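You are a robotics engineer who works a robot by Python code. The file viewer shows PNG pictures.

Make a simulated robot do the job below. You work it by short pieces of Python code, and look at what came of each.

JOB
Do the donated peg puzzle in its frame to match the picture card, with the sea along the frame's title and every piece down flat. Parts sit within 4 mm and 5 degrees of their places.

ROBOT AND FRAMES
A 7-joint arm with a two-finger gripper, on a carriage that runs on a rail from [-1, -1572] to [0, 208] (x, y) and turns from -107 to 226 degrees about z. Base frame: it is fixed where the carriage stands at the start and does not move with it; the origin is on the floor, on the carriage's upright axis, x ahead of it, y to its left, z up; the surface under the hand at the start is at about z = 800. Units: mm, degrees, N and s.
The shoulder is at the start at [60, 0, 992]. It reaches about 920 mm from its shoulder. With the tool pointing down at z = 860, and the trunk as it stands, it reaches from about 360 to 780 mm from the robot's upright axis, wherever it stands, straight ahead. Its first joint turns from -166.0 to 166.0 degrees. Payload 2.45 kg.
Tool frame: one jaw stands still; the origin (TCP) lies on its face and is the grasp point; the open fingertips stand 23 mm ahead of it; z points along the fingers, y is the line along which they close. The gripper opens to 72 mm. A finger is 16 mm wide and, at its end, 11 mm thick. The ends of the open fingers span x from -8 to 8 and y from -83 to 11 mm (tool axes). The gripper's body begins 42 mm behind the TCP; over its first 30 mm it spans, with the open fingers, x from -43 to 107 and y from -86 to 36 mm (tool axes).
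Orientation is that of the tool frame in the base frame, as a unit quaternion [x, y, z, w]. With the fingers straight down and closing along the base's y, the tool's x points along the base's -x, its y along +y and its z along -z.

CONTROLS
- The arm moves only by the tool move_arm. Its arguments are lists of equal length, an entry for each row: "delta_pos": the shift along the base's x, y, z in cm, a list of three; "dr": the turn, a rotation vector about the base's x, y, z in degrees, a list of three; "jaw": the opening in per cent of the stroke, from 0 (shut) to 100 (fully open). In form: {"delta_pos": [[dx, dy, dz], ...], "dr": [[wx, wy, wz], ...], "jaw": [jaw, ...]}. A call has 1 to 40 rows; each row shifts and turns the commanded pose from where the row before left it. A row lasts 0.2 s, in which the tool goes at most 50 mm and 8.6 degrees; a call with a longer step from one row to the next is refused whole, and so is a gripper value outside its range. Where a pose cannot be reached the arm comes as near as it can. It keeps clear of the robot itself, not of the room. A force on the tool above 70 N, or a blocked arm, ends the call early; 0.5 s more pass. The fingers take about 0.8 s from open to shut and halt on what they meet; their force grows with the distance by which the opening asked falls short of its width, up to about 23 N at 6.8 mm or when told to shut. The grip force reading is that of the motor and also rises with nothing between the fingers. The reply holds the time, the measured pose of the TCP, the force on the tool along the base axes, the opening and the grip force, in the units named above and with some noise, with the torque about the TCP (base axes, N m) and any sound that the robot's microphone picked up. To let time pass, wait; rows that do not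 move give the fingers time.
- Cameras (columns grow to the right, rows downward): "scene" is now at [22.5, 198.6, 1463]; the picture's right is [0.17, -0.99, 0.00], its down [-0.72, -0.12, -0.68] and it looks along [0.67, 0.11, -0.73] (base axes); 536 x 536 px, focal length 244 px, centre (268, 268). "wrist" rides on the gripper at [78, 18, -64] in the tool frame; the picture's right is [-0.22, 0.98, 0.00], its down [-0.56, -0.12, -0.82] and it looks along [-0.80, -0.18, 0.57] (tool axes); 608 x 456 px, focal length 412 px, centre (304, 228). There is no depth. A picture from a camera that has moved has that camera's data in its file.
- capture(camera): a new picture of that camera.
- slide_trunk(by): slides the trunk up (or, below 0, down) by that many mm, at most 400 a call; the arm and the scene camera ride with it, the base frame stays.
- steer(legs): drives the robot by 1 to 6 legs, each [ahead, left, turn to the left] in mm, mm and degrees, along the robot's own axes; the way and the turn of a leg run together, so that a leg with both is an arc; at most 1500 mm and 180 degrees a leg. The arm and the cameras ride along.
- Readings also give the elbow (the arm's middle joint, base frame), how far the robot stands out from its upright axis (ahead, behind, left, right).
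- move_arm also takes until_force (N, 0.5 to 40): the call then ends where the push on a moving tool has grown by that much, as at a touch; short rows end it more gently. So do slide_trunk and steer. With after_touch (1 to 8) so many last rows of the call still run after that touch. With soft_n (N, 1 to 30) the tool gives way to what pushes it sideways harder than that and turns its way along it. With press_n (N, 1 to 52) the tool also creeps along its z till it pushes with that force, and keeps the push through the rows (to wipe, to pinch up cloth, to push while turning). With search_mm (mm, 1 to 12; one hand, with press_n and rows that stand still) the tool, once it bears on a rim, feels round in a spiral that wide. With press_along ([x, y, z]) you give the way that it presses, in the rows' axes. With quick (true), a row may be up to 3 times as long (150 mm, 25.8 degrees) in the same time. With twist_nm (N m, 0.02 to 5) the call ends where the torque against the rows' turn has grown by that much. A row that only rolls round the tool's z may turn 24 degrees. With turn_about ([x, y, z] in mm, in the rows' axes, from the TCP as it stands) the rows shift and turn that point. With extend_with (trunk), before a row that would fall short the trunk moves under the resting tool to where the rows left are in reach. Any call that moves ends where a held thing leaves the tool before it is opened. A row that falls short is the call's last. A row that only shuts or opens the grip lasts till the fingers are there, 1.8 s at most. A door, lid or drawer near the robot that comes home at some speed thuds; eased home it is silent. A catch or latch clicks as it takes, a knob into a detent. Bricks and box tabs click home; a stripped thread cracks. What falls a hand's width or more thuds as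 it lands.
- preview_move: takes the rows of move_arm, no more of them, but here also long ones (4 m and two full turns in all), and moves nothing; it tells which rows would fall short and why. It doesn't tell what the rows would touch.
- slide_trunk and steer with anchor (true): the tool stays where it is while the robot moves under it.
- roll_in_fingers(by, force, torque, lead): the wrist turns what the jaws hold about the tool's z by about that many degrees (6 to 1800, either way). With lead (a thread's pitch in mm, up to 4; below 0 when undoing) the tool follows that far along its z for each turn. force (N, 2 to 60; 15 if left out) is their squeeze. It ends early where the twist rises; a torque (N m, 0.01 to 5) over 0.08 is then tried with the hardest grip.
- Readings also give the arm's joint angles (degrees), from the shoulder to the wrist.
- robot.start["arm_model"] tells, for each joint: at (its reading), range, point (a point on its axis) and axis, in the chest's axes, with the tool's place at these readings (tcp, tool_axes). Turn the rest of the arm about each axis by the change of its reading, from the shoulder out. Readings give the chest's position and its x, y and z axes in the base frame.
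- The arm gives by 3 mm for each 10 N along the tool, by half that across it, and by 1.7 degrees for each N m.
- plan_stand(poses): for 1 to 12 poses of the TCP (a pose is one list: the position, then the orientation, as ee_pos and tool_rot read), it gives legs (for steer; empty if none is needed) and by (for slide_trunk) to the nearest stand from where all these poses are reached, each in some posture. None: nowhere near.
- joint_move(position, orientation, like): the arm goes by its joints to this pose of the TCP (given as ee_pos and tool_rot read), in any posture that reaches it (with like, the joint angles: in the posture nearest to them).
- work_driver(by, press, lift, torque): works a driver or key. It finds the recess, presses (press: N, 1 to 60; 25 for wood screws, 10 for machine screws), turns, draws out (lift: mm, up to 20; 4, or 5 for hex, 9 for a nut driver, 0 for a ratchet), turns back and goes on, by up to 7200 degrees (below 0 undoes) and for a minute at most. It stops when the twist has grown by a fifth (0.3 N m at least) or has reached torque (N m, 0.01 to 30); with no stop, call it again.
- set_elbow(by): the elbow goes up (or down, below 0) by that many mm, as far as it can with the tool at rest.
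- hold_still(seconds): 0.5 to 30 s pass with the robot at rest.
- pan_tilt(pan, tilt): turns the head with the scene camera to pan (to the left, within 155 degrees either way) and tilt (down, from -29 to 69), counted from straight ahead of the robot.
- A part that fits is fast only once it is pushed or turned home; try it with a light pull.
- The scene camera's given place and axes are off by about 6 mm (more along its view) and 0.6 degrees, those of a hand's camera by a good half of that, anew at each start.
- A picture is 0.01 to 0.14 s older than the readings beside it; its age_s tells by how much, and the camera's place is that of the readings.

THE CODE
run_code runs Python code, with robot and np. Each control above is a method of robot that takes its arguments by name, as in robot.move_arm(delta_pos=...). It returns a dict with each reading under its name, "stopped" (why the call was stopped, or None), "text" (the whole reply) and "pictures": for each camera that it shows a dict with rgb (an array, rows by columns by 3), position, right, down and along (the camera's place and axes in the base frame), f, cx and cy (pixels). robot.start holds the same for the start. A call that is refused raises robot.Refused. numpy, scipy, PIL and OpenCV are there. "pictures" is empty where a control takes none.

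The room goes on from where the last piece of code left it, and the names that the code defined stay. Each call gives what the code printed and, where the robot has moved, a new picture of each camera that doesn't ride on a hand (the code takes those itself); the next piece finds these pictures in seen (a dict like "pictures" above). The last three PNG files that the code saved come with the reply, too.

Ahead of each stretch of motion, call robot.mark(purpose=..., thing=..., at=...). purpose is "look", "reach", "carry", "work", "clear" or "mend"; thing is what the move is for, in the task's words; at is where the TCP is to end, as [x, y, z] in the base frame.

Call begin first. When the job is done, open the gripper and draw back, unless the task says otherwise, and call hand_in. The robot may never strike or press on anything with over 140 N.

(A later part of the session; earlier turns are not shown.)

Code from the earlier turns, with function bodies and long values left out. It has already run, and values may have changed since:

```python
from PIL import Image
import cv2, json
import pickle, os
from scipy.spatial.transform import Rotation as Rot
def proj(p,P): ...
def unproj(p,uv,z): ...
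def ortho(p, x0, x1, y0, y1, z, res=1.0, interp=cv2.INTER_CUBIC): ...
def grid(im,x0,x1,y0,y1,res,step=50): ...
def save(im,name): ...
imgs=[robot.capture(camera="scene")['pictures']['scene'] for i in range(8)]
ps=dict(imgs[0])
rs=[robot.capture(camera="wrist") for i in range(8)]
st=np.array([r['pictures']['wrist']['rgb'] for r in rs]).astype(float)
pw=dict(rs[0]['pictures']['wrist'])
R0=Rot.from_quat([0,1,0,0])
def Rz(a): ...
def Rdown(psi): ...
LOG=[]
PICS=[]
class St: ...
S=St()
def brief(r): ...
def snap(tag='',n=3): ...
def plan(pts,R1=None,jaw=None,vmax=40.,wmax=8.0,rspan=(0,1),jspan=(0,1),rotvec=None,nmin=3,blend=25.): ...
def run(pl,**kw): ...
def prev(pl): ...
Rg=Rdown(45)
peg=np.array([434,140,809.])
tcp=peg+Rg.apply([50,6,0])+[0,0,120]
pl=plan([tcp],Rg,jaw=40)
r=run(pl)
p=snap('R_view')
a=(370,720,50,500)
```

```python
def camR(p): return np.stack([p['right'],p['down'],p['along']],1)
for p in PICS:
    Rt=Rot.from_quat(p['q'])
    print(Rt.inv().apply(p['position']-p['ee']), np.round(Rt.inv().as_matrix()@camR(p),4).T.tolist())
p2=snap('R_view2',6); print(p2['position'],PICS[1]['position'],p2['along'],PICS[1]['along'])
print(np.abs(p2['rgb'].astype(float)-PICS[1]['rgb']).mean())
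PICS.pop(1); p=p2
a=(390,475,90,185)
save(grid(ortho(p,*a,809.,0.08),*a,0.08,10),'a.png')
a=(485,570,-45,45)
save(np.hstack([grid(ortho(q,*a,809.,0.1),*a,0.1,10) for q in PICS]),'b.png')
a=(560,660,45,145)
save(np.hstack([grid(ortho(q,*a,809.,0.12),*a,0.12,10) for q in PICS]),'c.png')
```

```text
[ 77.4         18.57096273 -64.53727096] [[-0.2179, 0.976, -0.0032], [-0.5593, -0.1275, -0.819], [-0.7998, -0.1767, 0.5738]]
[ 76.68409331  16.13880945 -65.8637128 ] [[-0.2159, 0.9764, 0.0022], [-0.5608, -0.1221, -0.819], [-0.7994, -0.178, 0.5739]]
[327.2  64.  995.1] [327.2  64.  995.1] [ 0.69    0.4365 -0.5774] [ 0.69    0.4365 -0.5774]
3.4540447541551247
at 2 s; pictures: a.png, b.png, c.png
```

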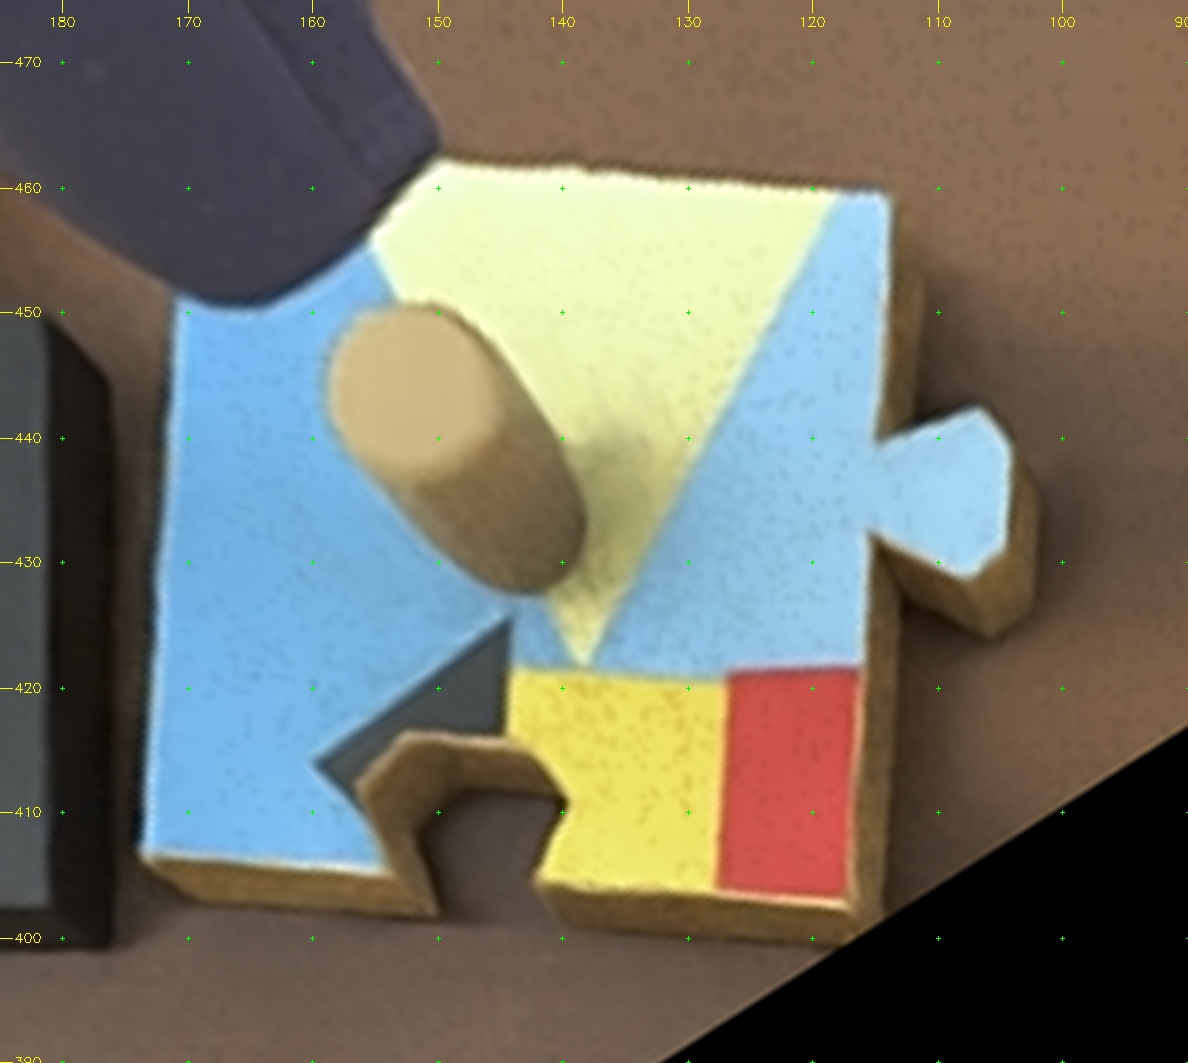

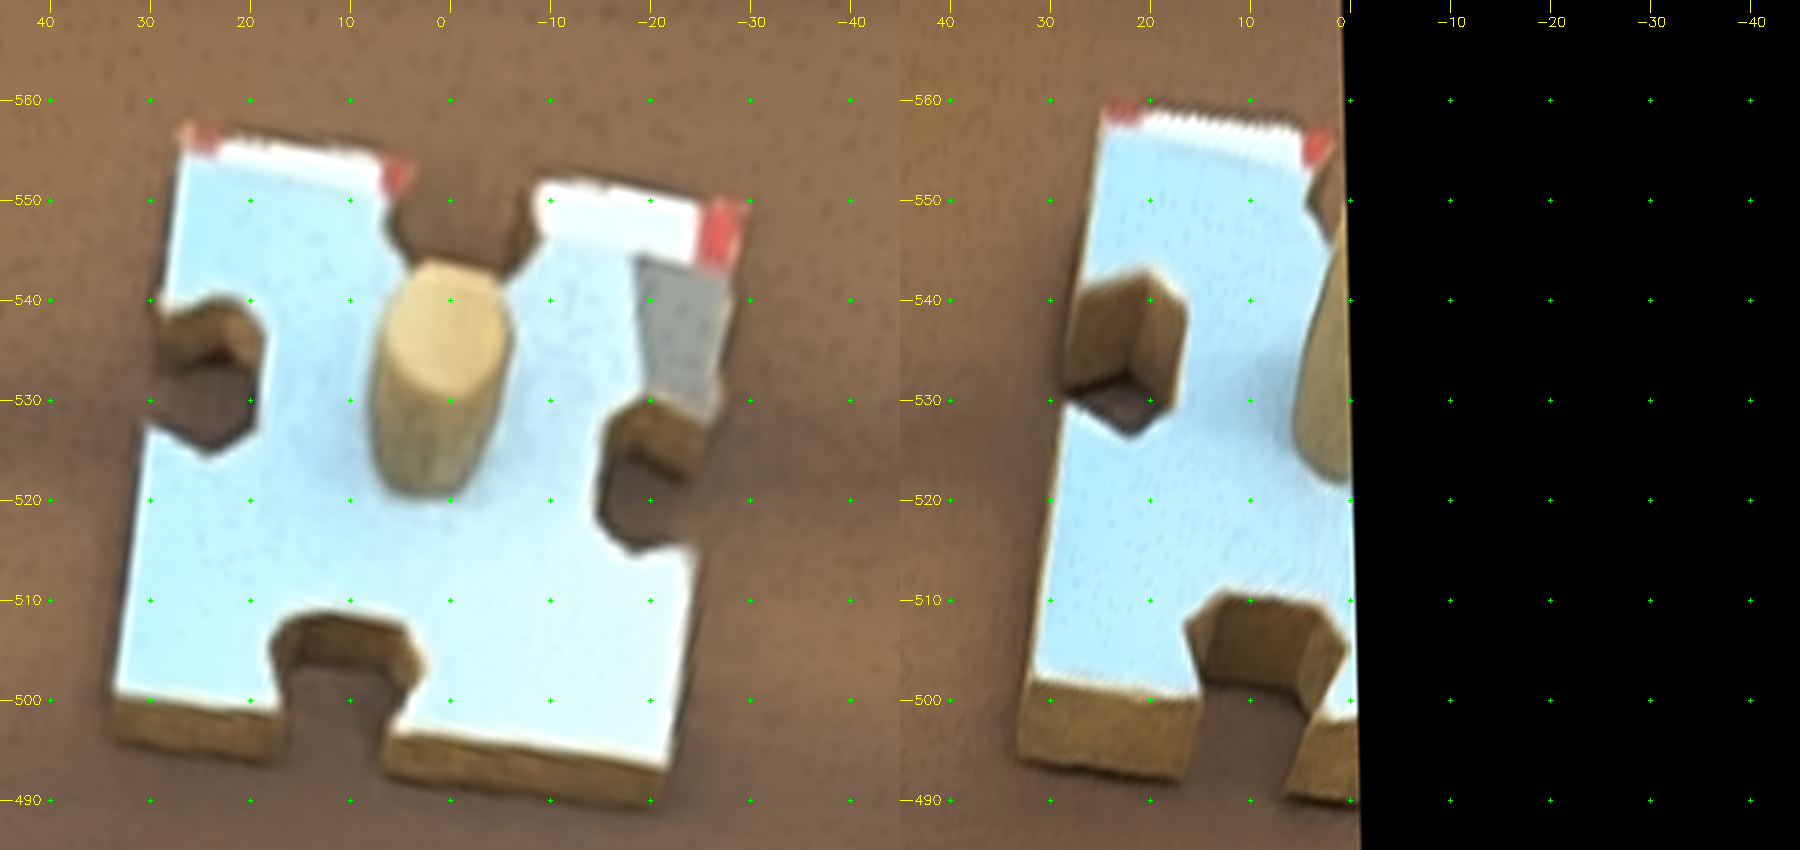

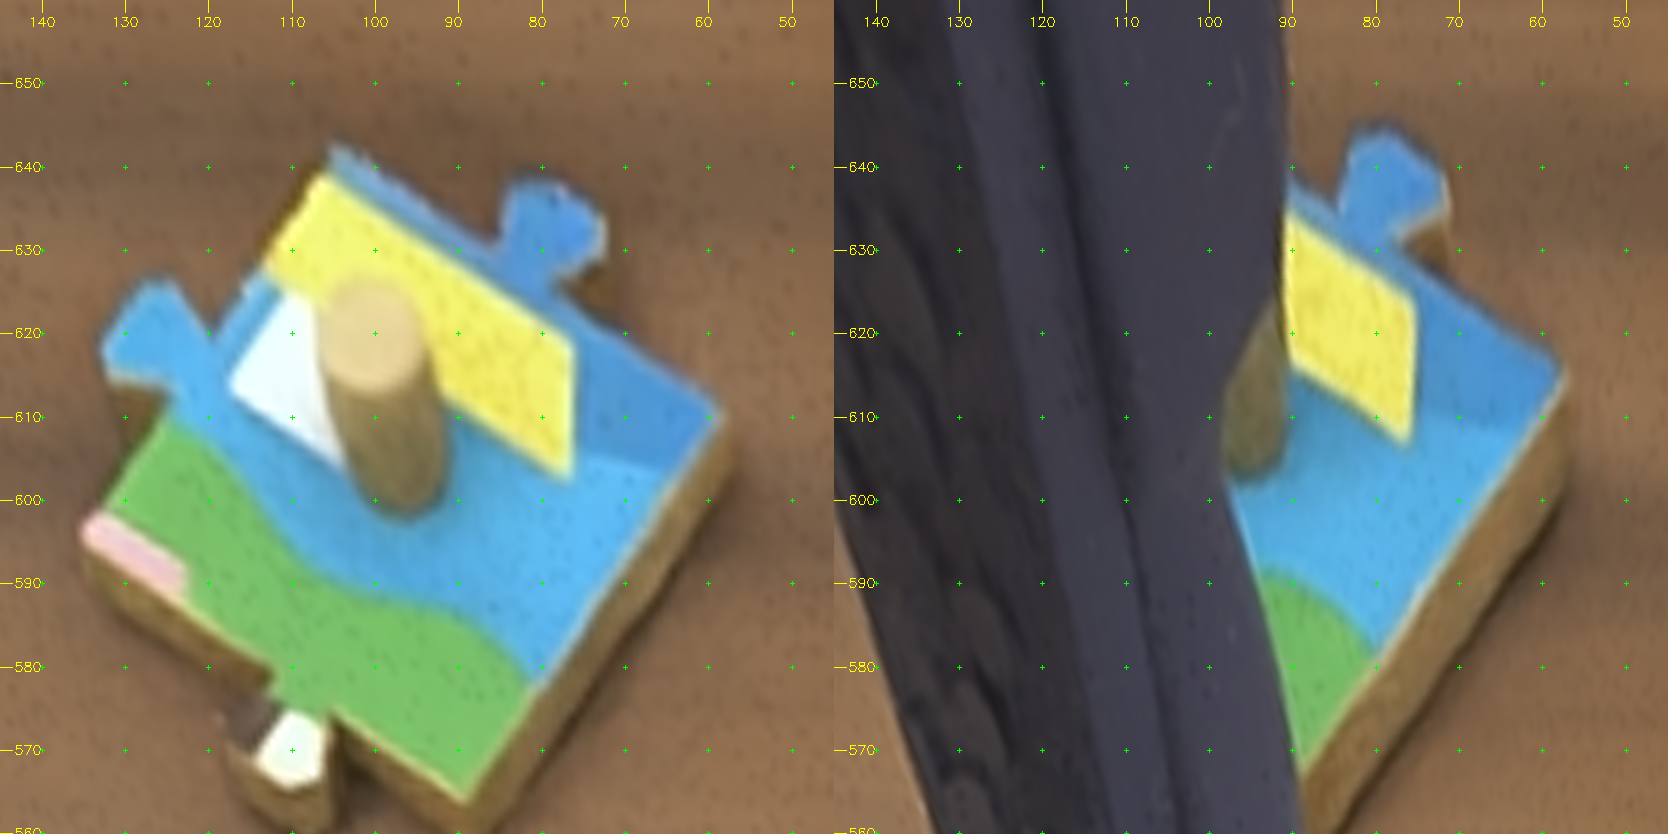

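```python
for i in range(3):
    r=robot.hold_still(seconds=0.5); S.last=r; brief(r)
    c=robot.capture(camera='wrist'); q=c['pictures']['wrist']; print('  ',r['tool_rot'],q['position'],q['right'],q['along'],r['robot x, y, heading'],r['chest position'],r['elbow'], c['taken'] if not isinstance(c['taken'],dict) else '')
```

```text
t 2.4 pos [393.0, 106.5, 928.9] err [-1.4 -2.4 -0.1] rerr [-0.3   0.12 -0.18] F [0.0, 0.4, 0.3] w 28.6 0.0 q [-6.9, 17.0, 12.7, 132.7, -16.8, 36.1, -28.5] stop None
   [-0.381, 0.924, -0.002, -0.002] [327.4  64.1 995.1] [-0.5351  0.8448 -0.0034] [ 0.6909  0.4354 -0.5772] [-0.8, -0.6, 0.1] [0.4, -0.4, 993.1] [215.1, 28.7, 1367.8] 
t 2.9 pos [393.0, 106.5, 928.9] err [-1.4 -2.4 -0.1] rerr [-0.3   0.12 -0.18] F [-0.3, -0.3, 0.9] w 28.6 0.1 q [-6.9, 16.9, 12.7, 132.7, -16.8, 36.1, -28.5] stop None
   [-0.381, 0.924, -0.002, -0.002] [327.4  64.1 995.1] [-0.535   0.8449 -0.0033] [ 0.6909  0.4353 -0.5772] [-0.8, -0.6, 0.1] [0.4, -0.4, 993.1] [215.1, 28.7, 1367.8] 
t 3.4 pos [393.0, 106.4, 928.9] err [-1.4 -2.5 -0.1] rerr [-0.3   0.12 -0.18] F [0.0, 0.4, -0.7] w 28.6 0.1 q [-6.9, 16.9, 12.7, 132.7, -16.8, 36.1, -28.5] stop None
   [-0.381, 0.924, -0.002, -0.002] [327.4  64.1 995.1] [-0.535   0.8449 -0.0033] [ 0.6909  0.4352 -0.5773] [-0.8, -0.6, 0.1] [0.4, -0.4, 993.1] [215.1, 28.7, 1367.8]
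at 3 s; pictures: scene
```

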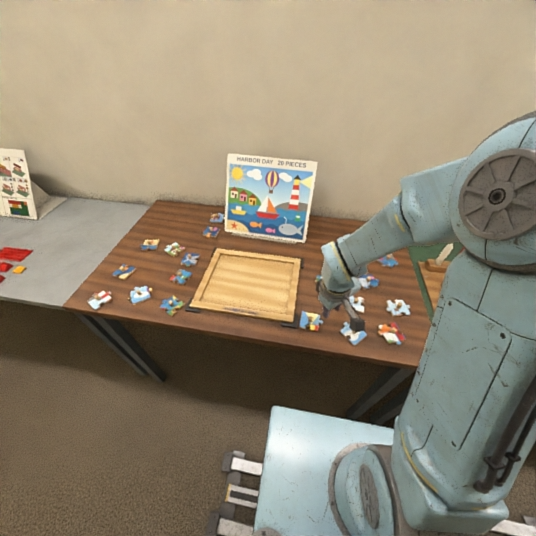

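```python
Rc_t=Rot.from_matrix(np.array([[-0.2169,0.9762,-0.0005],[-0.5600,-0.1248,-0.819],[-0.7996,-0.1774,0.5738]]).T)
tc_t=np.array([78,18,-64.])
M=Rc_t.as_matrix()
pt=dict(position=tc_t,right=M[:,0],down=M[:,1],along=M[:,2],f=411.9,cx=304.,cy=228.)
def zoom(im,x0,x1,y0,y1,k): return cv2.resize(im[y0:y1,x0:x1],None,fx=k,fy=k,interpolation=cv2.INTER_CUBIC)
def poly(im,uv,x0,y0,k,col=(255,0,0),closed=True):
    pts=((np.asarray(uv)-[x0,y0]+0.5)*k-0.5)*16
    cv2.polylines(im,[np.round(pts).astype(np.int32)],closed,col,1,cv2.LINE_AA,4)
p=PICS[1]
g=(255*(p['rgb']/255.)**0.6).astype(np.uint8)
im=zoom(g,100,400,100,380,4)
for y0,y1 in ((0,11),(-28.6,-39.6)):
    for z in (23,0,-20):
        poly(im,proj(pt,[[8,y0,z],[8,y1,z],[-8,y1,z],[-8,y0,z]]),100,100,4)
save(im,'a.png')
g=(255*(PICS[0]['rgb']/255.)**0.6).astype(np.uint8)
im=zoom(g,0,400,100,400,4)
for y0,y1 in ((0,11),(-71.9,-82.9)):
    for z in (23,0,-20):
        poly(im,proj(pt,[[8,y0,z],[8,y1,z],[-8,y1,z],[-8,y0,z]]),0,100,4)
save(im,'b.png')
```

```text
at 3 s; pictures: a.png, b.png
```

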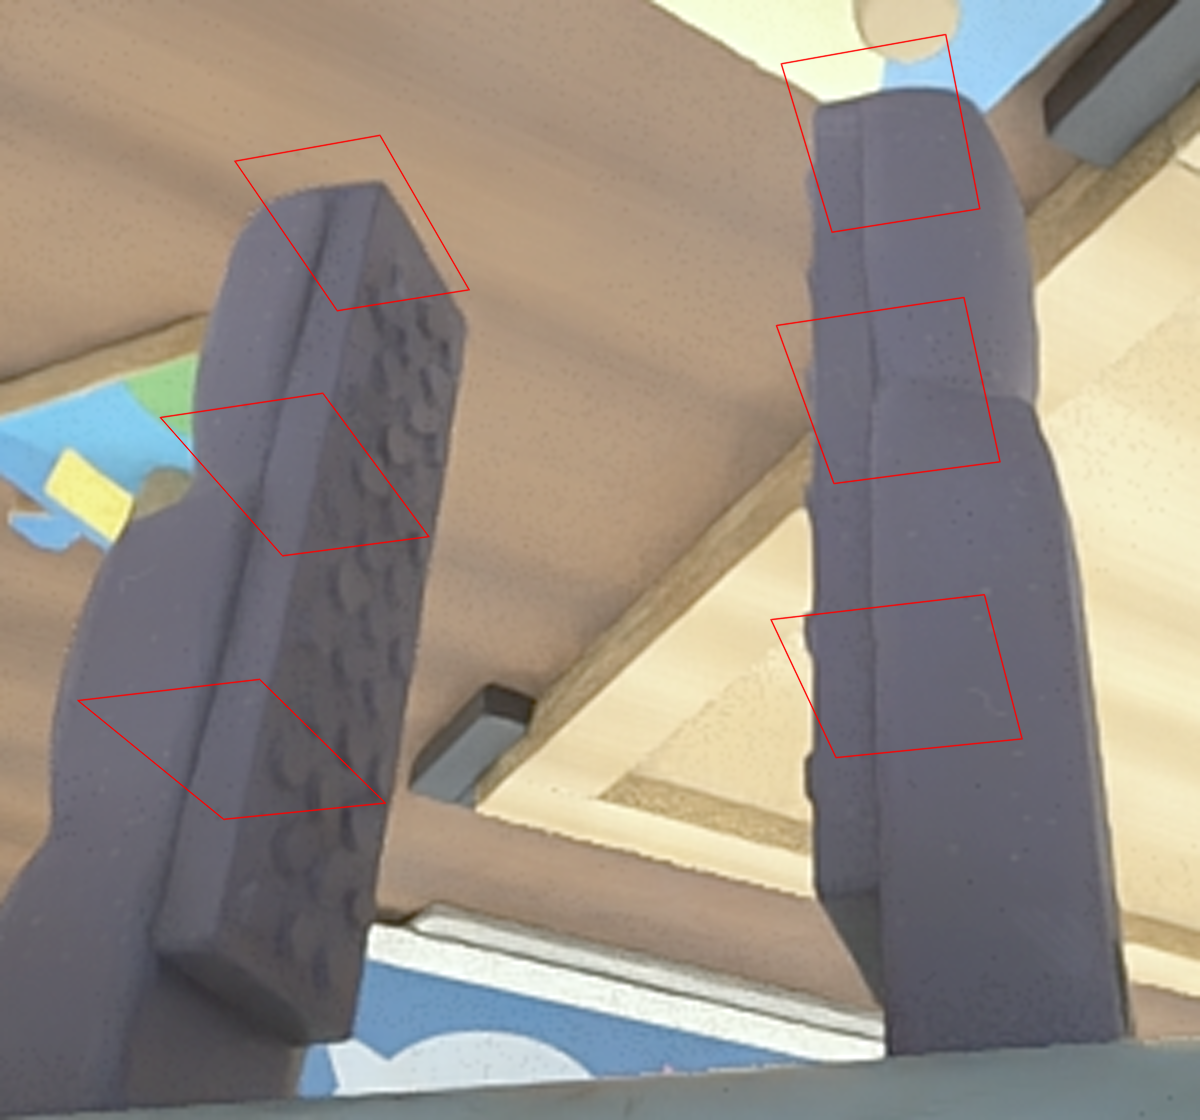

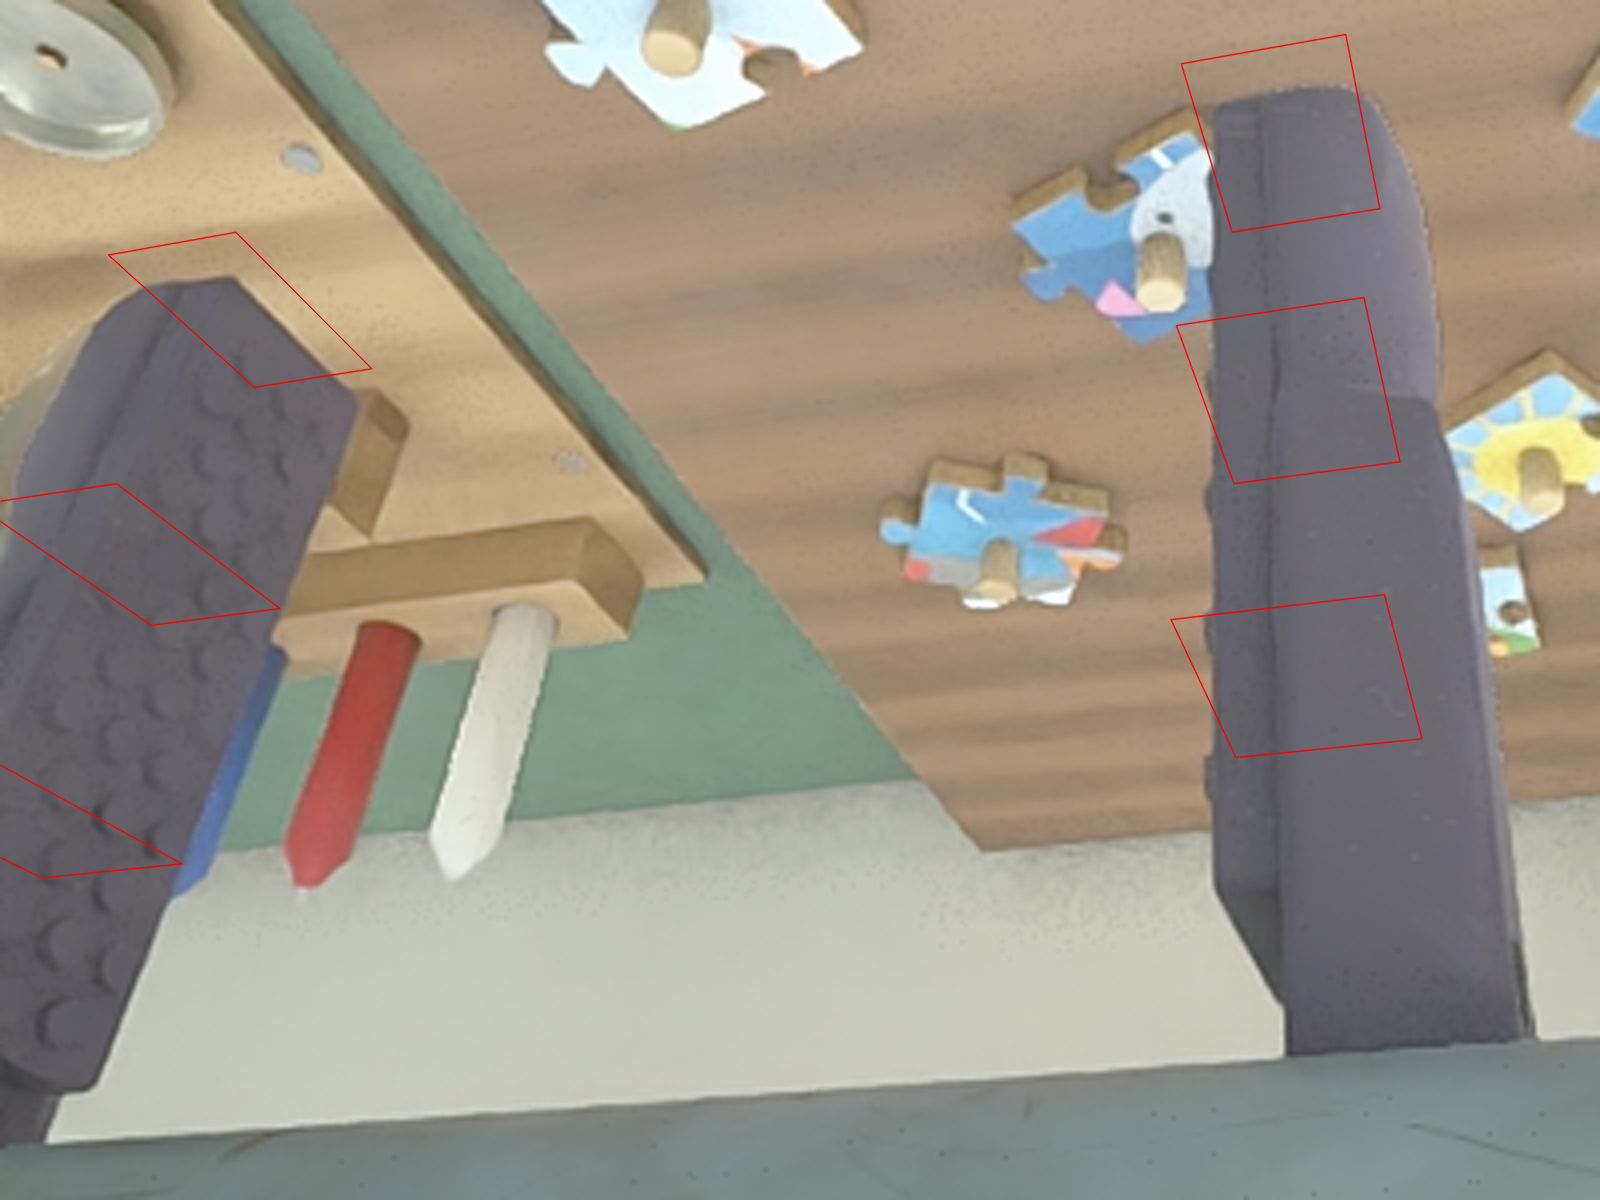

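```python
from scipy.optimize import least_squares
from scipy.ndimage import map_coordinates, gaussian_filter, gaussian_filter1d
P3=np.array([[8,0,23],[8,-28.6,23],[-8,-28.6,23],[8,-71.9,23],[-8,-71.9,23]],float)
UV=np.array([[303.4,125.3],[195.3,145.2],[216.5,180],[58,168.6],[89.3,200.5]])
def f(x):
    M=(Rc_t*Rot.from_rotvec(x[3:6])).as_matrix()
    q=dict(position=tc_t+x[:3],right=M[:,0],down=M[:,1],along=M[:,2],f=411.9,cx=303.5,cy=227.5)
    P=P3.copy(); P[0,1]+=x[6]; P[1:,1]-=x[6]; P[:,0]*=(1-x[7]/8)
    return np.r_[(proj(q,P)-UV).ravel()/0.5, x[:3]/3, x[3:6]/np.radians(0.3),x[6]/0.7,x[7]/0.7]
o=least_squares(f,np.zeros(8)); print(o.x[:3],np.degrees(o.x[3:6]),o.x[6:],np.round(o.fun,2))
print(np.sqrt(np.diag(np.linalg.inv(o.jac.T@o.jac))))
HE0=o.x[:6].copy()
```

```text
[ 0.12726034 -1.53648677  3.47042588] [ 0.17171362 -0.0005639   0.16626468] [0.84234738 0.59299193] [-0.    0.72  0.16 -1.01 -0.29  0.18 -0.7   0.73  0.86 -0.73  0.04 -0.51
  1.16  0.57 -0.    0.55  1.2   0.85]
[0.68900177 0.45178287 0.66580666 0.00477093 0.00478063 0.00247976
 0.12219374 0.096681  ]
at 3 s; pictures: none, as the robot has not moved
```

```python
CELL=dict(L=(0,0),H=(0,1),A=(0,2),S=(0,3),R=(0,4),D=(1,0),K=(1,1),Q=(1,2),P=(1,3),J=(1,4),M=(2,0),I=(2,1),T=(2,2),O=(2,3),F=(2,4),C=(3,0),G=(3,1),B=(3,2),N=(3,3),E=(3,4))
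NAME={v:k for k,v in CELL.items()}
TAB={}   # edge key (sorted pair) -> owner of the tab
def ek(a,b): return ''.join(sorted(a+b))
def settab(a,others):
    for b in others: TAB[ek(a,b)]=a
settab('R','J'); settab('S','RP'); settab('J','P'); settab('O','PTFN'); settab('Q','PK'); settab('A','QS'); settab('T','Q'); settab('M','DIC'); settab('N','B'); settab('H','L'); settab('D','L')
def nbrs(n):
    r,c=CELL[n]; return [NAME.get(k) for k in ((r-1,c),(r,c-1),(r+1,c),(r,c+1))]  # top,left,bottom,right (ccw)
V={'a':27.7,'tab':np.array([3.6,6.7,7.5,4.0,10.6]),'soc':np.array([6.0,8.3,6.2,4.9,10.6]),'he':HE0.copy(),'zt':805.5,
   'fr':np.array([558.,361.,0.,812.]),'fd':np.array([115.,144.,22.,9.])}
V={k:np.atleast_1d(np.array(v,float)) for k,v in V.items()}
for n in CELL:
    for b in nbrs(n):
        if b: V['o'+ek(n,b)]=np.zeros(1)
V['oJR'][:]=-3.8; V['oRS'][:]=3
NRM=np.array([[1,0],[0,1],[-1,0],[0,-1.]]); TAN=np.array([[0,1],[-1,0],[0,-1],[1,0.]]); SG=[1,-1,-1,1]
def outline(n,V=V):
    """8 vertices per side, ccw; second value: is the segment from this vertex known"""
    a=V['a'][0]; out=[]; ok=[]
    for k,b in enumerate(nbrs(n)):
        if b is None or ek(n,b) not in TAB:
            sd=[(-a,0),(-14,0),(-13.9,0),(-1,0),(1,0),(13.9,0),(14,0)]; kn=[1]*7 if b is None else [1,0,0,0,0,0,1]
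        else:
            o=V['o'+ek(n,b)][0]*SG[k]; t=V['tab'] if TAB[ek(n,b)]==n else V['soc']; s=1 if TAB[ek(n,b)]==n else -1
            sd=[(-a,0),(o-t[0],0),(o-t[1],s*t[2]),(o-t[3],s*t[4]),(o+t[3],s*t[4]),(o+t[1],s*t[2]),(o+t[0],0)]; kn=[1]*7
        out+=[(a+d)*NRM[k]+s_*TAN[k] for s_,d in sd]; ok+=kn
    return np.array(out),np.array(ok,bool)
def toolpose(p):
    Rt=Rot.from_matrix(camR(p))*Rc_t.inv(); return p['position']-Rt.apply(tc_t),Rt
def camtool(V=V):
    return tc_t+V['he'][:3], Rc_t*Rot.from_rotvec(V['he'][3:6])
_tp={}
def tool_of(i,V=V):
    p=PICS[i]
    if id(p) not in _tp: _tp[id(p)]=toolpose(p)
    t,Rt=_tp[id(p)]; d=V.get('d%d'%i)
    if d is not None: t=t+d[:3]; Rt=Rot.from_rotvec(d[3:6])*Rt
    return t,Rt
def cam(i,V=V):
    t,Rt=tool_of(i,V); tc,Rc=camtool(V); M=(Rt*Rc).as_matrix()
    return dict(position=t+Rt.apply(tc),right=M[:,0],down=M[:,1],along=M[:,2],f=411.9,cx=303.5,cy=227.5,rgb=PICS[i]['rgb'])
def rot2(a):
    a=np.radians(a); return np.array([[np.cos(a),-np.sin(a),0],[np.sin(a),np.cos(a),0],[0,0,1]])
def pose(key,i,V=V):
    """key: 'tX' on the table, 'fX..' in the frame, 'hX..' in the hand, 'fr' the frame -> origin, rotation"""
    v=V[key]
    if key=='fr': return np.array([v[0],v[1],v[3]]),rot2(v[2])
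    if key[0]=='t': return np.array([v[0],v[1],V['zt'][0]]),rot2(v[2])
    if key[0]=='f': return np.array([v[0],v[1],V['fr'][3]+V['dzp'][0]]),rot2(v[2])
    t,Rt=tool_of(i,V); return t+Rt.apply(v[:3]),(Rt*HR[key]*Rot.from_rotvec(np.radians(v[3:6]))).as_matrix()
HR={}; V['dzp']=np.zeros(1)
def segs(key,V=V):
    if key=='fr':
        hx,hy,w,d=V['fd']; c=np.array([[1,-1],[1,1],[-1,1],[-1,-1.]])
        o=np.c_[c*[hx+w,hy+w],np.zeros(4)]; n=np.c_[c*[hx,hy],np.zeros(4)]
        return np.r_[o,np.roll(n,-1,0)],np.r_[np.roll(o,-1,0),n],np.ones(8,bool)
    q,ok=outline(key[1],V); q=np.c_[q,np.zeros(len(q))]
    return q,np.roll(q,-1,0),ok
PEGH=18.
def hullmask(m,c,P):
    P=np.asarray(P)
    if ((P-c['position'])@c['along']).min()<5: return
    uv=np.clip(proj(c,P),-3000,3000); cv2.fillConvexPoly(m,cv2.convexHull(np.round(uv).astype(np.int32)),1)
def occl(i,keys,V=V):
    c=cam(i,V); t,Rt=tool_of(i,V); m=np.zeros((456,608),np.uint8); w=PICS[i]['jaw']
    for s,y0 in ((1,0),(-1,-w)):
        hullmask(m,c,[t+Rt.apply([x*wx,y0+s*y,z]) for x in (-1,1) for z,th,wx in ((23,10.5,8),(12,14,8.5),(-10,17.5,9),(-45,19,9)) for y in (0,th)])
    cv2.fillConvexPoly(m,np.array([[0,383],[440,352],[480,375],[503,456],[0,456]]),1)
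    an=np.linspace(0,2*np.pi,12,endpoint=False); ring=np.c_[6.3*np.cos(an),6.3*np.sin(an),0*an]
    for k in keys:
        if k=='fr': continue
        o,R=pose(k,i,V); hullmask(m,c,o+np.r_[ring,ring+[0,0,PEGH]]@R.T)
    m2=m.copy()
    for k in keys:
        if k[0]=='h':
            o,R=pose(k,i,V); q=segs(k,V)[0]
            for z in np.linspace(0,-9.5,8):
                cv2.fillPoly(m2,[np.round(proj(c,o+(q+[0,0,z])@R.T)).astype(np.int32)],1)
    K=np.ones((5,5),np.uint8)
    return cv2.dilate(m,K),cv2.dilate(m2,K)
def paint(c):
    c=c+6.; s=c.sum(-1); r=c[...,0]/s; g=c[...,1]/s
    return np.clip(np.sqrt(((r-0.425)/0.035)**2+((g-0.345)/0.02)**2),0,4)
def measure(i,key,keys,w=4.,V=V,masks=None,maxd=520):
    c=cam(i,V); o,R=pose(key,i,V); A,B,ok=segs(key,V); si=[]; fr=[]
    for j in np.nonzero(ok)[0]:
        L=np.linalg.norm(B[j]-A[j]); st=4. if key=='fr' else 1.3; mg=3 if key=='fr' else 1.2
        if L<2*mg+0.5: continue
        n=max(1,int((L-2*mg)/st)); si+=[j]*n; fr+=list((mg+(np.arange(n)+.5)/n*(L-2*mg))/L)
    si=np.array(si); fr=np.array(fr)[:,None]
    P=o+(A[si]*(1-fr)+B[si]*fr)@R.T; T=(B[si]-A[si])@R.T; T/=np.linalg.norm(T,axis=1)[:,None]
    dep=(P-c['position'])@c['along']; good=(dep>20)&(np.linalg.norm(P-c['position'],axis=1)<maxd)
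    si,fr,P,T=si[good],fr[good],P[good],T[good]
    if len(si)==0: return None
    uv=proj(c,P); tv=proj(c,P+0.2*T)-uv; tv/=np.linalg.norm(tv,axis=1)[:,None]; nv=np.c_[tv[:,1],-tv[:,0]]
    nv*=np.sign(((proj(c,P+0.2*np.cross(T,R[:,2]))-uv)*nv).sum(1))[:,None]
    m=(masks or occl(i,keys,V))[0 if key[0]=='h' else 1]
    ts=np.arange(-w-2.5,w+2.51,0.25); G=uv[:,None]+ts[None,:,None]*nv[:,None]
    good=(uv[:,0]>3)&(uv[:,0]<604)&(uv[:,1]>3)&(uv[:,1]<452)
    if good.sum()==0: return None
    si,fr,uv,nv,tv,G=si[good],fr[good],uv[good],nv[good],tv[good],G[good]
    img=PICS[i]['rgb'].astype(np.float32)
    pr=np.mean([cv2.remap(img,(G[...,0]+k*tv[:,0:1]).astype(np.float32),(G[...,1]+k*tv[:,1:2]).astype(np.float32),cv2.INTER_CUBIC,borderMode=cv2.BORDER_REPLICATE) for k in (-1,0,1)],0).clip(0,255)
    mk=cv2.remap(m,G[...,0].astype(np.float32),G[...,1].astype(np.float32),cv2.INTER_NEAREST,borderValue=1)>0
    gr=gaussian_filter1d(pr,2.5,axis=1,order=1)*4
    if key=='fr':
        sc=-gr@np.array([.4,.5,.1]); thr=3.0
        lum=np.roll(pr@np.array([.4,.5,.1]),8,1); sc=sc*(lum>150)*(np.roll(paint(pr),8,1)<2.6)
    else:
        pa=paint(pr); lum=pr@np.array([.3,.55,.15]); dl=np.roll(lum,7,1)-np.roll(lum,-7,1)
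        wt=np.clip((np.roll(pa,8,1)-np.roll(pa,-7,1))/1.5+np.clip(dl,-60,90)/80,0,1)
        sc=np.linalg.norm(gr,axis=2)*wt; thr=12.
    sc=np.where(mk,0,sc); s2=sc*np.exp(-0.5*(ts/(w*0.9))**2)*(np.abs(ts)<=w)
    j=s2.argmax(1); ar=np.arange(len(j)); raw=-gr@np.array([.4,.5,.1]) if key=='fr' else np.linalg.norm(gr,axis=2)
    for _ in range(4):
        j=np.clip(j,1,len(ts)-2); j=j+np.where(raw[ar,j+1]>raw[ar,j],1,np.where(raw[ar,j-1]>raw[ar,j],-1,0))
    j=np.clip(j,1,len(ts)-2)
    a_,b_,c_=raw[ar,j-1],raw[ar,j],raw[ar,j+1]; t=ts[j]+0.25*np.clip(0.5*(a_-c_)/np.minimum(a_-2*b_+c_,-1e-6),-1,1)
    good=(sc[ar,j]>thr)&(np.abs(t)<w)&~mk[:,len(ts)//2]
    if good.sum()<4: return None
    return dict(i=i,key=key,si=si[good],fr=fr[good],nv=nv[good],uv=(uv+t[:,None]*nv)[good],n0=int((~mk[:,len(ts)//2]).sum()))
def resid(ob,V=V,c=None):
    c=c or cam(ob['i'],V); o,R=pose(ob['key'],ob['i'],V); A,B,_=segs(ob['key'],V)
    P=o+(A[ob['si']]*(1-ob['fr'])+B[ob['si']]*ob['fr'])@R.T
    return ((proj(c,P)-ob['uv'])*ob['nv']).sum(1)
def solve(obs,free,prior={},iters=6,sig=0.5,extra=None):
    """free: {name: sigma(s) of a prior about the given or present value}"""
    names=list(free); idx={}; k=0
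    for n in names: idx[n]=np.arange(k,k+len(V[n])); k+=len(V[n])
    sg=np.concatenate([np.broadcast_to(np.array(free[n],float),V[n].shape) for n in names]); x0=np.concatenate([np.array(prior.get(n,V[n]),float) for n in names])
    def dep(n,ob):
        ky=ob['key']
        if n=='he' or n==ky or n=='d%d'%ob['i']: return True
        if n in('a','tab','soc'): return ky!='fr'
        if n=='zt': return ky[0]=='t'
        if n=='fd': return ky=='fr'
        if n in('fr','dzp'): return ky[0]=='f'
        if n[0]=='o': return ky!='fr' and ky[1] in n[1:]
        return False
    for it in range(iters):
        x=np.concatenate([V[n] for n in names]); H=np.diag(1/sg**2); g=(x-x0)/sg**2
        for ob in obs:
            c=cam(ob['i']); r=resid(ob,V,c); cols=[];J=[]
            for n in names:
                if not dep(n,ob): continue
                for j in range(len(V[n])):
                    if sg[idx[n][j]]<1e-6: continue
                    V[n][j]+=1e-5; J.append((resid(ob,V,None if (n=='he' or n=='d%d'%ob['i']) else c)-r)/1e-5); V[n][j]-=1e-5; cols.append(idx[n][j])
            if not cols: continue
            J=np.array(J).T; cs=max(0.6,2.*np.median(np.abs(r))); W=1/(1+(r/cs)**2)/sig**2/4
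            H[np.ix_(cols,cols)]+=J.T@(J*W[:,None]); g[cols]+=J.T@(W*r)
        if extra:
            r=extra(); J=np.zeros((len(r),k))
            for n in names:
                for j in range(len(V[n])):
                    V[n][j]+=1e-5; J[:,idx[n][j]]=(extra()-r)/1e-5; V[n][j]-=1e-5
            H+=J.T@J; g+=J.T@r
        dx=-np.linalg.solve(H,g)
        for n in names: V[n]+=dx[idx[n]]
        if np.abs(dx).max()<2e-3: break
    sd=np.sqrt(np.diag(np.linalg.inv(H)))
    return {n:sd[idx[n]] for n in names}
def overlay(i,keys,obs=(),box=(0,608,0,456),k=2):
    im=zoom(PICS[i]['rgb'],*box,k); c=cam(i)
    for ky in keys:
        o,R=pose(ky,i); A,B,ok=segs(ky)
        for a,b in zip(A,B):
            P=o+np.linspace(a,b,12)@R.T; P=P[(P-c['position'])@c['along']>15]
            if len(P)>1: poly(im,np.clip(proj(c,P),-2000,2000),box[0],box[2],k,(255,0,255) if ky[0]=='h' else (255,0,0),False)
    for ob in obs:
        if ob['i']==i:
            for u in ob['uv']: cv2.circle(im,tuple(np.round((u-[box[0],box[2]]+.5)*k-.5).astype(int).tolist()),1,(0,255,0),-1)
    return im
def okeys(n): return ['o'+ek(n,b) for b in nbrs(n) if b and ek(n,b) in TAB]
def report(obs):
    print(' '.join('%s@%d:%d/%d %.2f'%(o['key'],o['i'],len(o['si']),o['n0'],np.median(np.abs(resid(o)))) for o in obs))
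for n,v in dict(R=(433.5,143.5,87),P=(525,3,83),M=(603.5,97,146),Q=(529,-133,197),N=(616,-47,202),O=(744,-133,155),L=(743,41,-42)).items(): V['t'+n]=np.array(v,float)
save(overlay(0,['tP','tM','tQ','tN','tO','tL','fr'],box=(100,608,0,280),k=3),'a.png')
save(overlay(1,['tP','tM','tR','tL','fr']),'b.png')
```

```text
at 3 s; pictures: a.png, b.png
```

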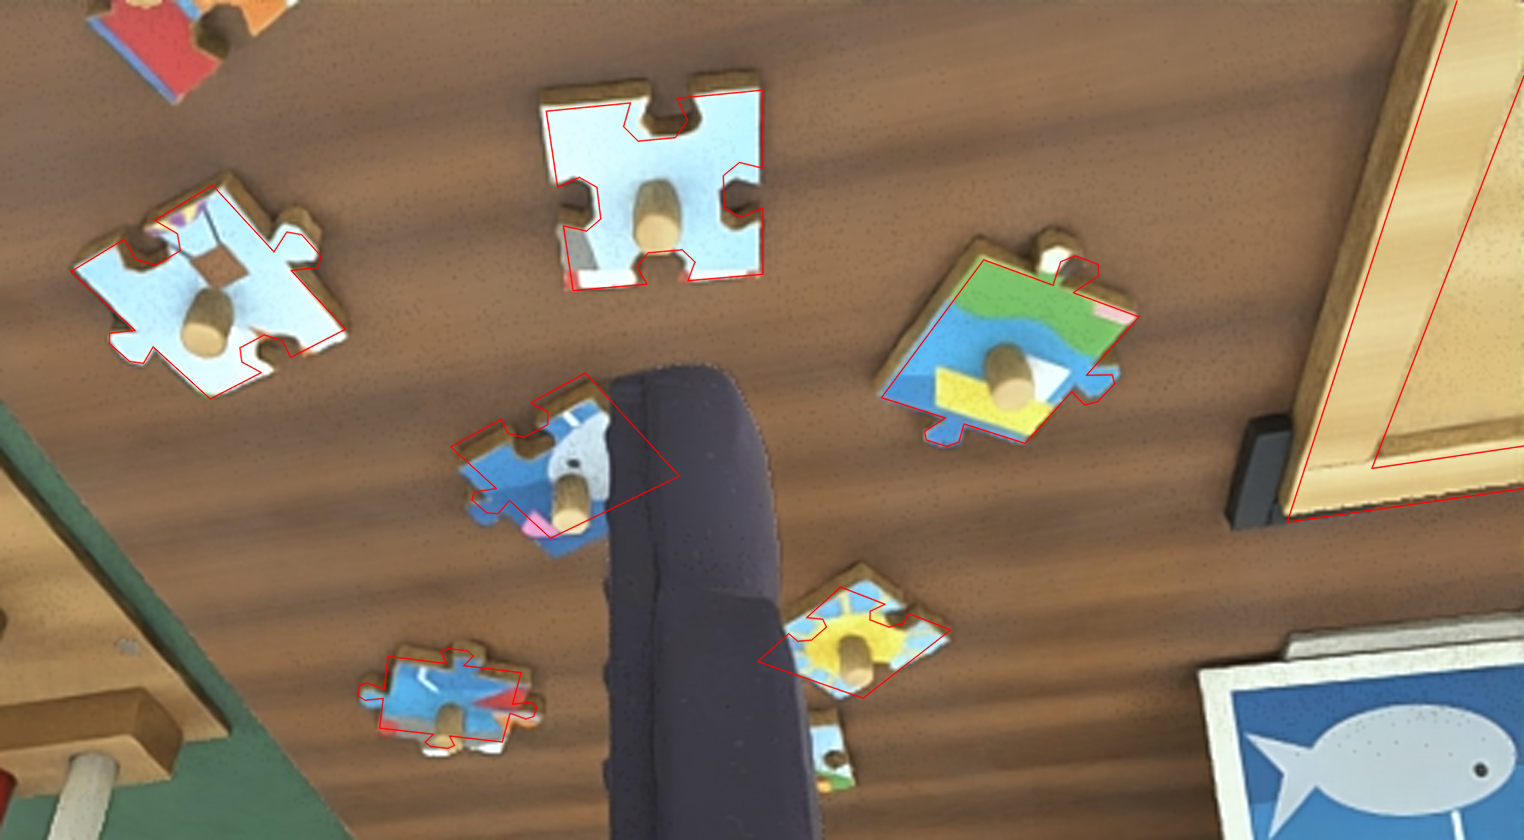

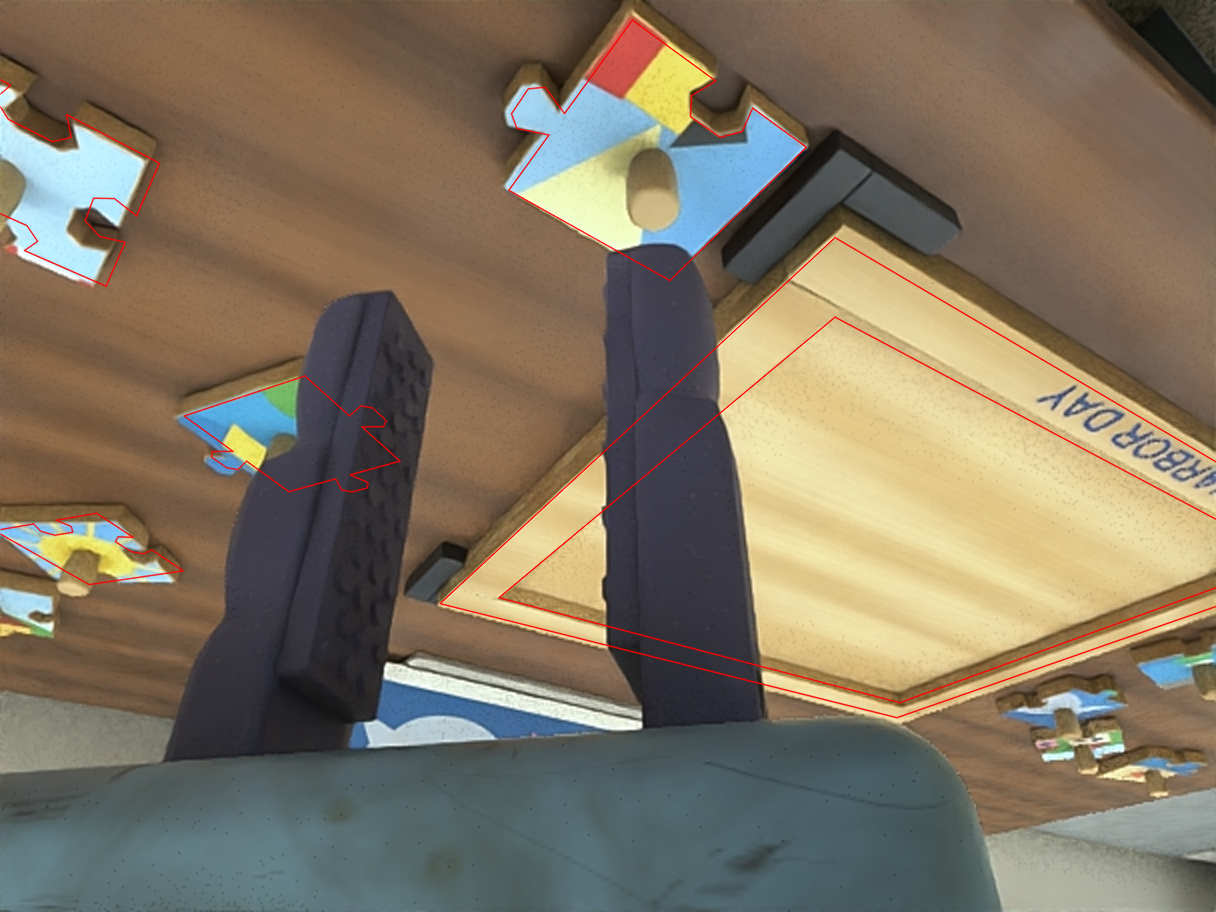

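```python
def featimg(i):
    p=PICS[i]
    if 'feat' not in p:
        im=cv2.GaussianBlur(p['rgb'].astype(np.float32),(0,0),0.7)
        p['feat']=(np.clip(paint(im),1.,3.)/2+np.clip(im@np.array([.3,.55,.15]),60,220)/250).astype(np.float32)
    return p['feat']
def samples(n,step=1.5,only=None):
    q,ok=outline(n); B=np.roll(q,-1,0); P=[];N=[]
    for j in np.nonzero(ok)[0]:
        if only is not None and j//7!=only: continue
        L=np.linalg.norm(B[j]-q[j])
        if L<1: continue
        k=max(1,int(L/step)); t=(B[j]-q[j])/L
        for u in (np.arange(k)+.5)/k: P.append(q[j]+u*L*t); N.append([t[1],-t[0]])
    return np.c_[P,np.zeros(len(P))],np.c_[N,np.zeros(len(P))]
def escore(i,c,m,Pw,Nw,d):
    F=featimg(i); sh=Pw.shape[:-1]
    a=proj(c,Pw-d*Nw).reshape(-1,2); b=proj(c,Pw+d*Nw).reshape(-1,2)
    g=lambda I,u,o,cv: map_coordinates(I,[u[:,1],u[:,0]],order=o,cval=cv)
    v=(g(m,a,0,1)==0)&(g(m,b,0,1)==0)
    return (np.clip(g(F,a,1,0)-g(F,b,1,0),-0.8,0.8)*v).reshape(sh).sum(-1)
def coarse(i,key,keys,dxy=6,dphi=8,offs=True,d=1.0,st=1.0):
    c=cam(i); m=occl(i,[k for k in keys if k!=key])[0 if key[0]=='h' else 1]; n=key[1]
    for rep in range(2):
        P,N=samples(n); best=(-1e9,); v0=V[key].copy(); ia=5 if key[0]=='h' else 2
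        g=np.arange(-dxy,dxy+.01,st); D=np.array([[x,y,0] for x in g for y in g])
        for da in np.arange(-dphi,dphi+.01,1.5 if dphi>3 else 1.):
            V[key][ia]=v0[ia]+da; o,R=pose(key,i)
            Dw=D if key[0]!='h' else D@R.T
            Pw=(o+P@R.T)[None]+Dw[:,None]; s=escore(i,c,m,Pw,np.broadcast_to(N@R.T,Pw.shape),d)
            if s.max()>best[0]: best=(s.max(),da,Dw[s.argmax()])
        V[key][ia]=v0[ia]+best[1]
        if key[0]=='h': V[key][:3]+=tool_of(i)[1].inv().apply(best[2])
        else: V[key][:2]+=best[2][:2]
        if offs:
            o,R=pose(key,i)
            for k,b in enumerate(nbrs(n)):
                if b is None or ek(n,b) not in TAB or ek(n,b) in OKNOWN: continue
                kk='o'+ek(n,b); sc=[]; g=np.arange(-8,8.01,.5); o0=V[kk][0]
                for x in g:
                    V[kk][0]=x; P,N=samples(n,0.7,k); sc.append(escore(i,c,m,o+P@R.T,N@R.T,d*0.8)/len(P))
                sc=np.array(sc); V[kk][0]=g[sc.argmax()] if np.ptp(sc)>0.08 else o0
        dxy,dphi,st=1.5,2,0.5
    return best[0]
OKNOWN=set()
V['tL'][:]=(743,41,-143); V['tN'][:]=(626,-47,202)
K0=['tP','tM','tQ','tN','tO','tL']; K1=['tP','tM','tR','tL']
coarse(1,'tR',K1); OKNOWN|={'JR','RS'}
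for k in K0:
    coarse(0,k,K0)
    if k in('tP','tM','tQ'): OKNOWN|={x[1:] for x in okeys(k[1])}
V['d1']=np.zeros(6); V['d0']=np.zeros(6)
V['fr'][:]=(558,361,0,812); 
DS=[1.2]*3+[np.radians(0.1)]*3
for w in (9,6,4,3,2.5):
    obs=[measure(0,k,K0,min(w,4)) for k in K0]+[measure(1,k,K1,w) for k in K1]+[measure(0,'fr',K0,w),measure(1,'fr',K1,w,maxd=700)]
    obs=[o for o in obs if o]
    free={k:20 for k in set(K0+K1)}; free.update({o:5 for k in K0+K1 for o in okeys(k[1])})
    free.update(a=2,tab=1,soc=1,zt=10,fr=10,fd=[5,5,3,1e-7],he=[.7,.5,.7]+[0.005]*3,d0=DS,d1=DS)
    sd=solve(obs,free,dict(he=HE0,d0=np.zeros(6),d1=np.zeros(6)))
report(obs)
np.set_printoptions(suppress=True,precision=2,linewidth=200)
for k in free: print(k,V[k] if k not in('he','d0','d1') else np.r_[V[k][:3],np.degrees(V[k][3:])],sd[k])
save(overlay(0,K0+['fr'],obs,box=(100,608,0,280),k=3),'a.png')
save(overlay(1,K1+['fr'],obs,k=3),'b.png')
```

```text
tP@0:169/170 0.10 tM@0:165/169 0.14 tQ@0:180/180 0.13 tN@0:95/98 0.11 tO@0:70/70 0.17 tL@0:75/75 0.12 tP@1:90/90 0.14 tM@1:50/50 0.15 tR@1:135/135 0.18 tL@1:114/114 0.11 fr@0:93/99 0.14 fr@1:293/300 0.15
tR [427.12 139.17  86.06] [1.49 1.43 0.35]
tO [ 732.47 -128.01  150.47] [4.28 2.85 1.11]
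tQ [ 521.69 -128.49  194.16] [2.35 2.23 0.4 ]
tN [614.69 -45.94 201.65] [3.05 1.97 0.59]
tM [591.3   93.21 145.68] [2.78 1.67 0.42]
tL [ 723.32   40.15 -146.14] [4.05 2.17 0.56]
tP [516.35   1.88  82.57] [2.12 1.43 0.34]
oPS [-4.42] [0.24]
oPQ [5.17] [0.17]
oOP [0.02] [0.32]
oJP [-0.74] [0.28]
oDM [4.82] [0.46]
oCM [-1.72] [0.4]
oIM [3.16] [0.42]
oAQ [5.81] [0.41]
oKQ [-1.06] [0.4]
oQT [-5.72] [0.42]
oNO [-0.52] [0.51]
oBN [6.08] [0.6]
oOT [-2.] [5.]
oFO [-0.07] [5.]
oDL [5.67] [0.54]
oHL [-2.17] [0.48]
oRS [2.62] [0.23]
oJR [-4.76] [0.23]
a [27.21] [0.27]
tab [ 3.58  6.81  7.39  3.95 10.23] [0.31 0.37 0.65 0.83 0.19]
soc [ 5.28  7.92  6.46  4.82 10.4 ] [0.28 0.27 0.46 0.49 0.15]
zt [812.33] [2.51]
fr [544.49 348.26  -0.31 818.51] [2.79 3.34 0.29 2.51]
fd [111.16 139.24  21.35   9.  ] [1.11 1.44 0.24 0.  ]
he [-0.1  -1.53  3.47  0.7  -0.04  0.13] [0.67 0.49 0.7  0.   0.   0.  ]
d0 [ 0.4  -0.77 -0.08 -0.08  0.07  0.03] [0.89 0.92 1.04 0.   0.   0.  ]
d1 [-0.38  0.78  0.07  0.06  0.06 -0.03] [0.89 0.91 1.   0.   0.   0.  ]
at 3 s; pictures: a.png, b.png
```

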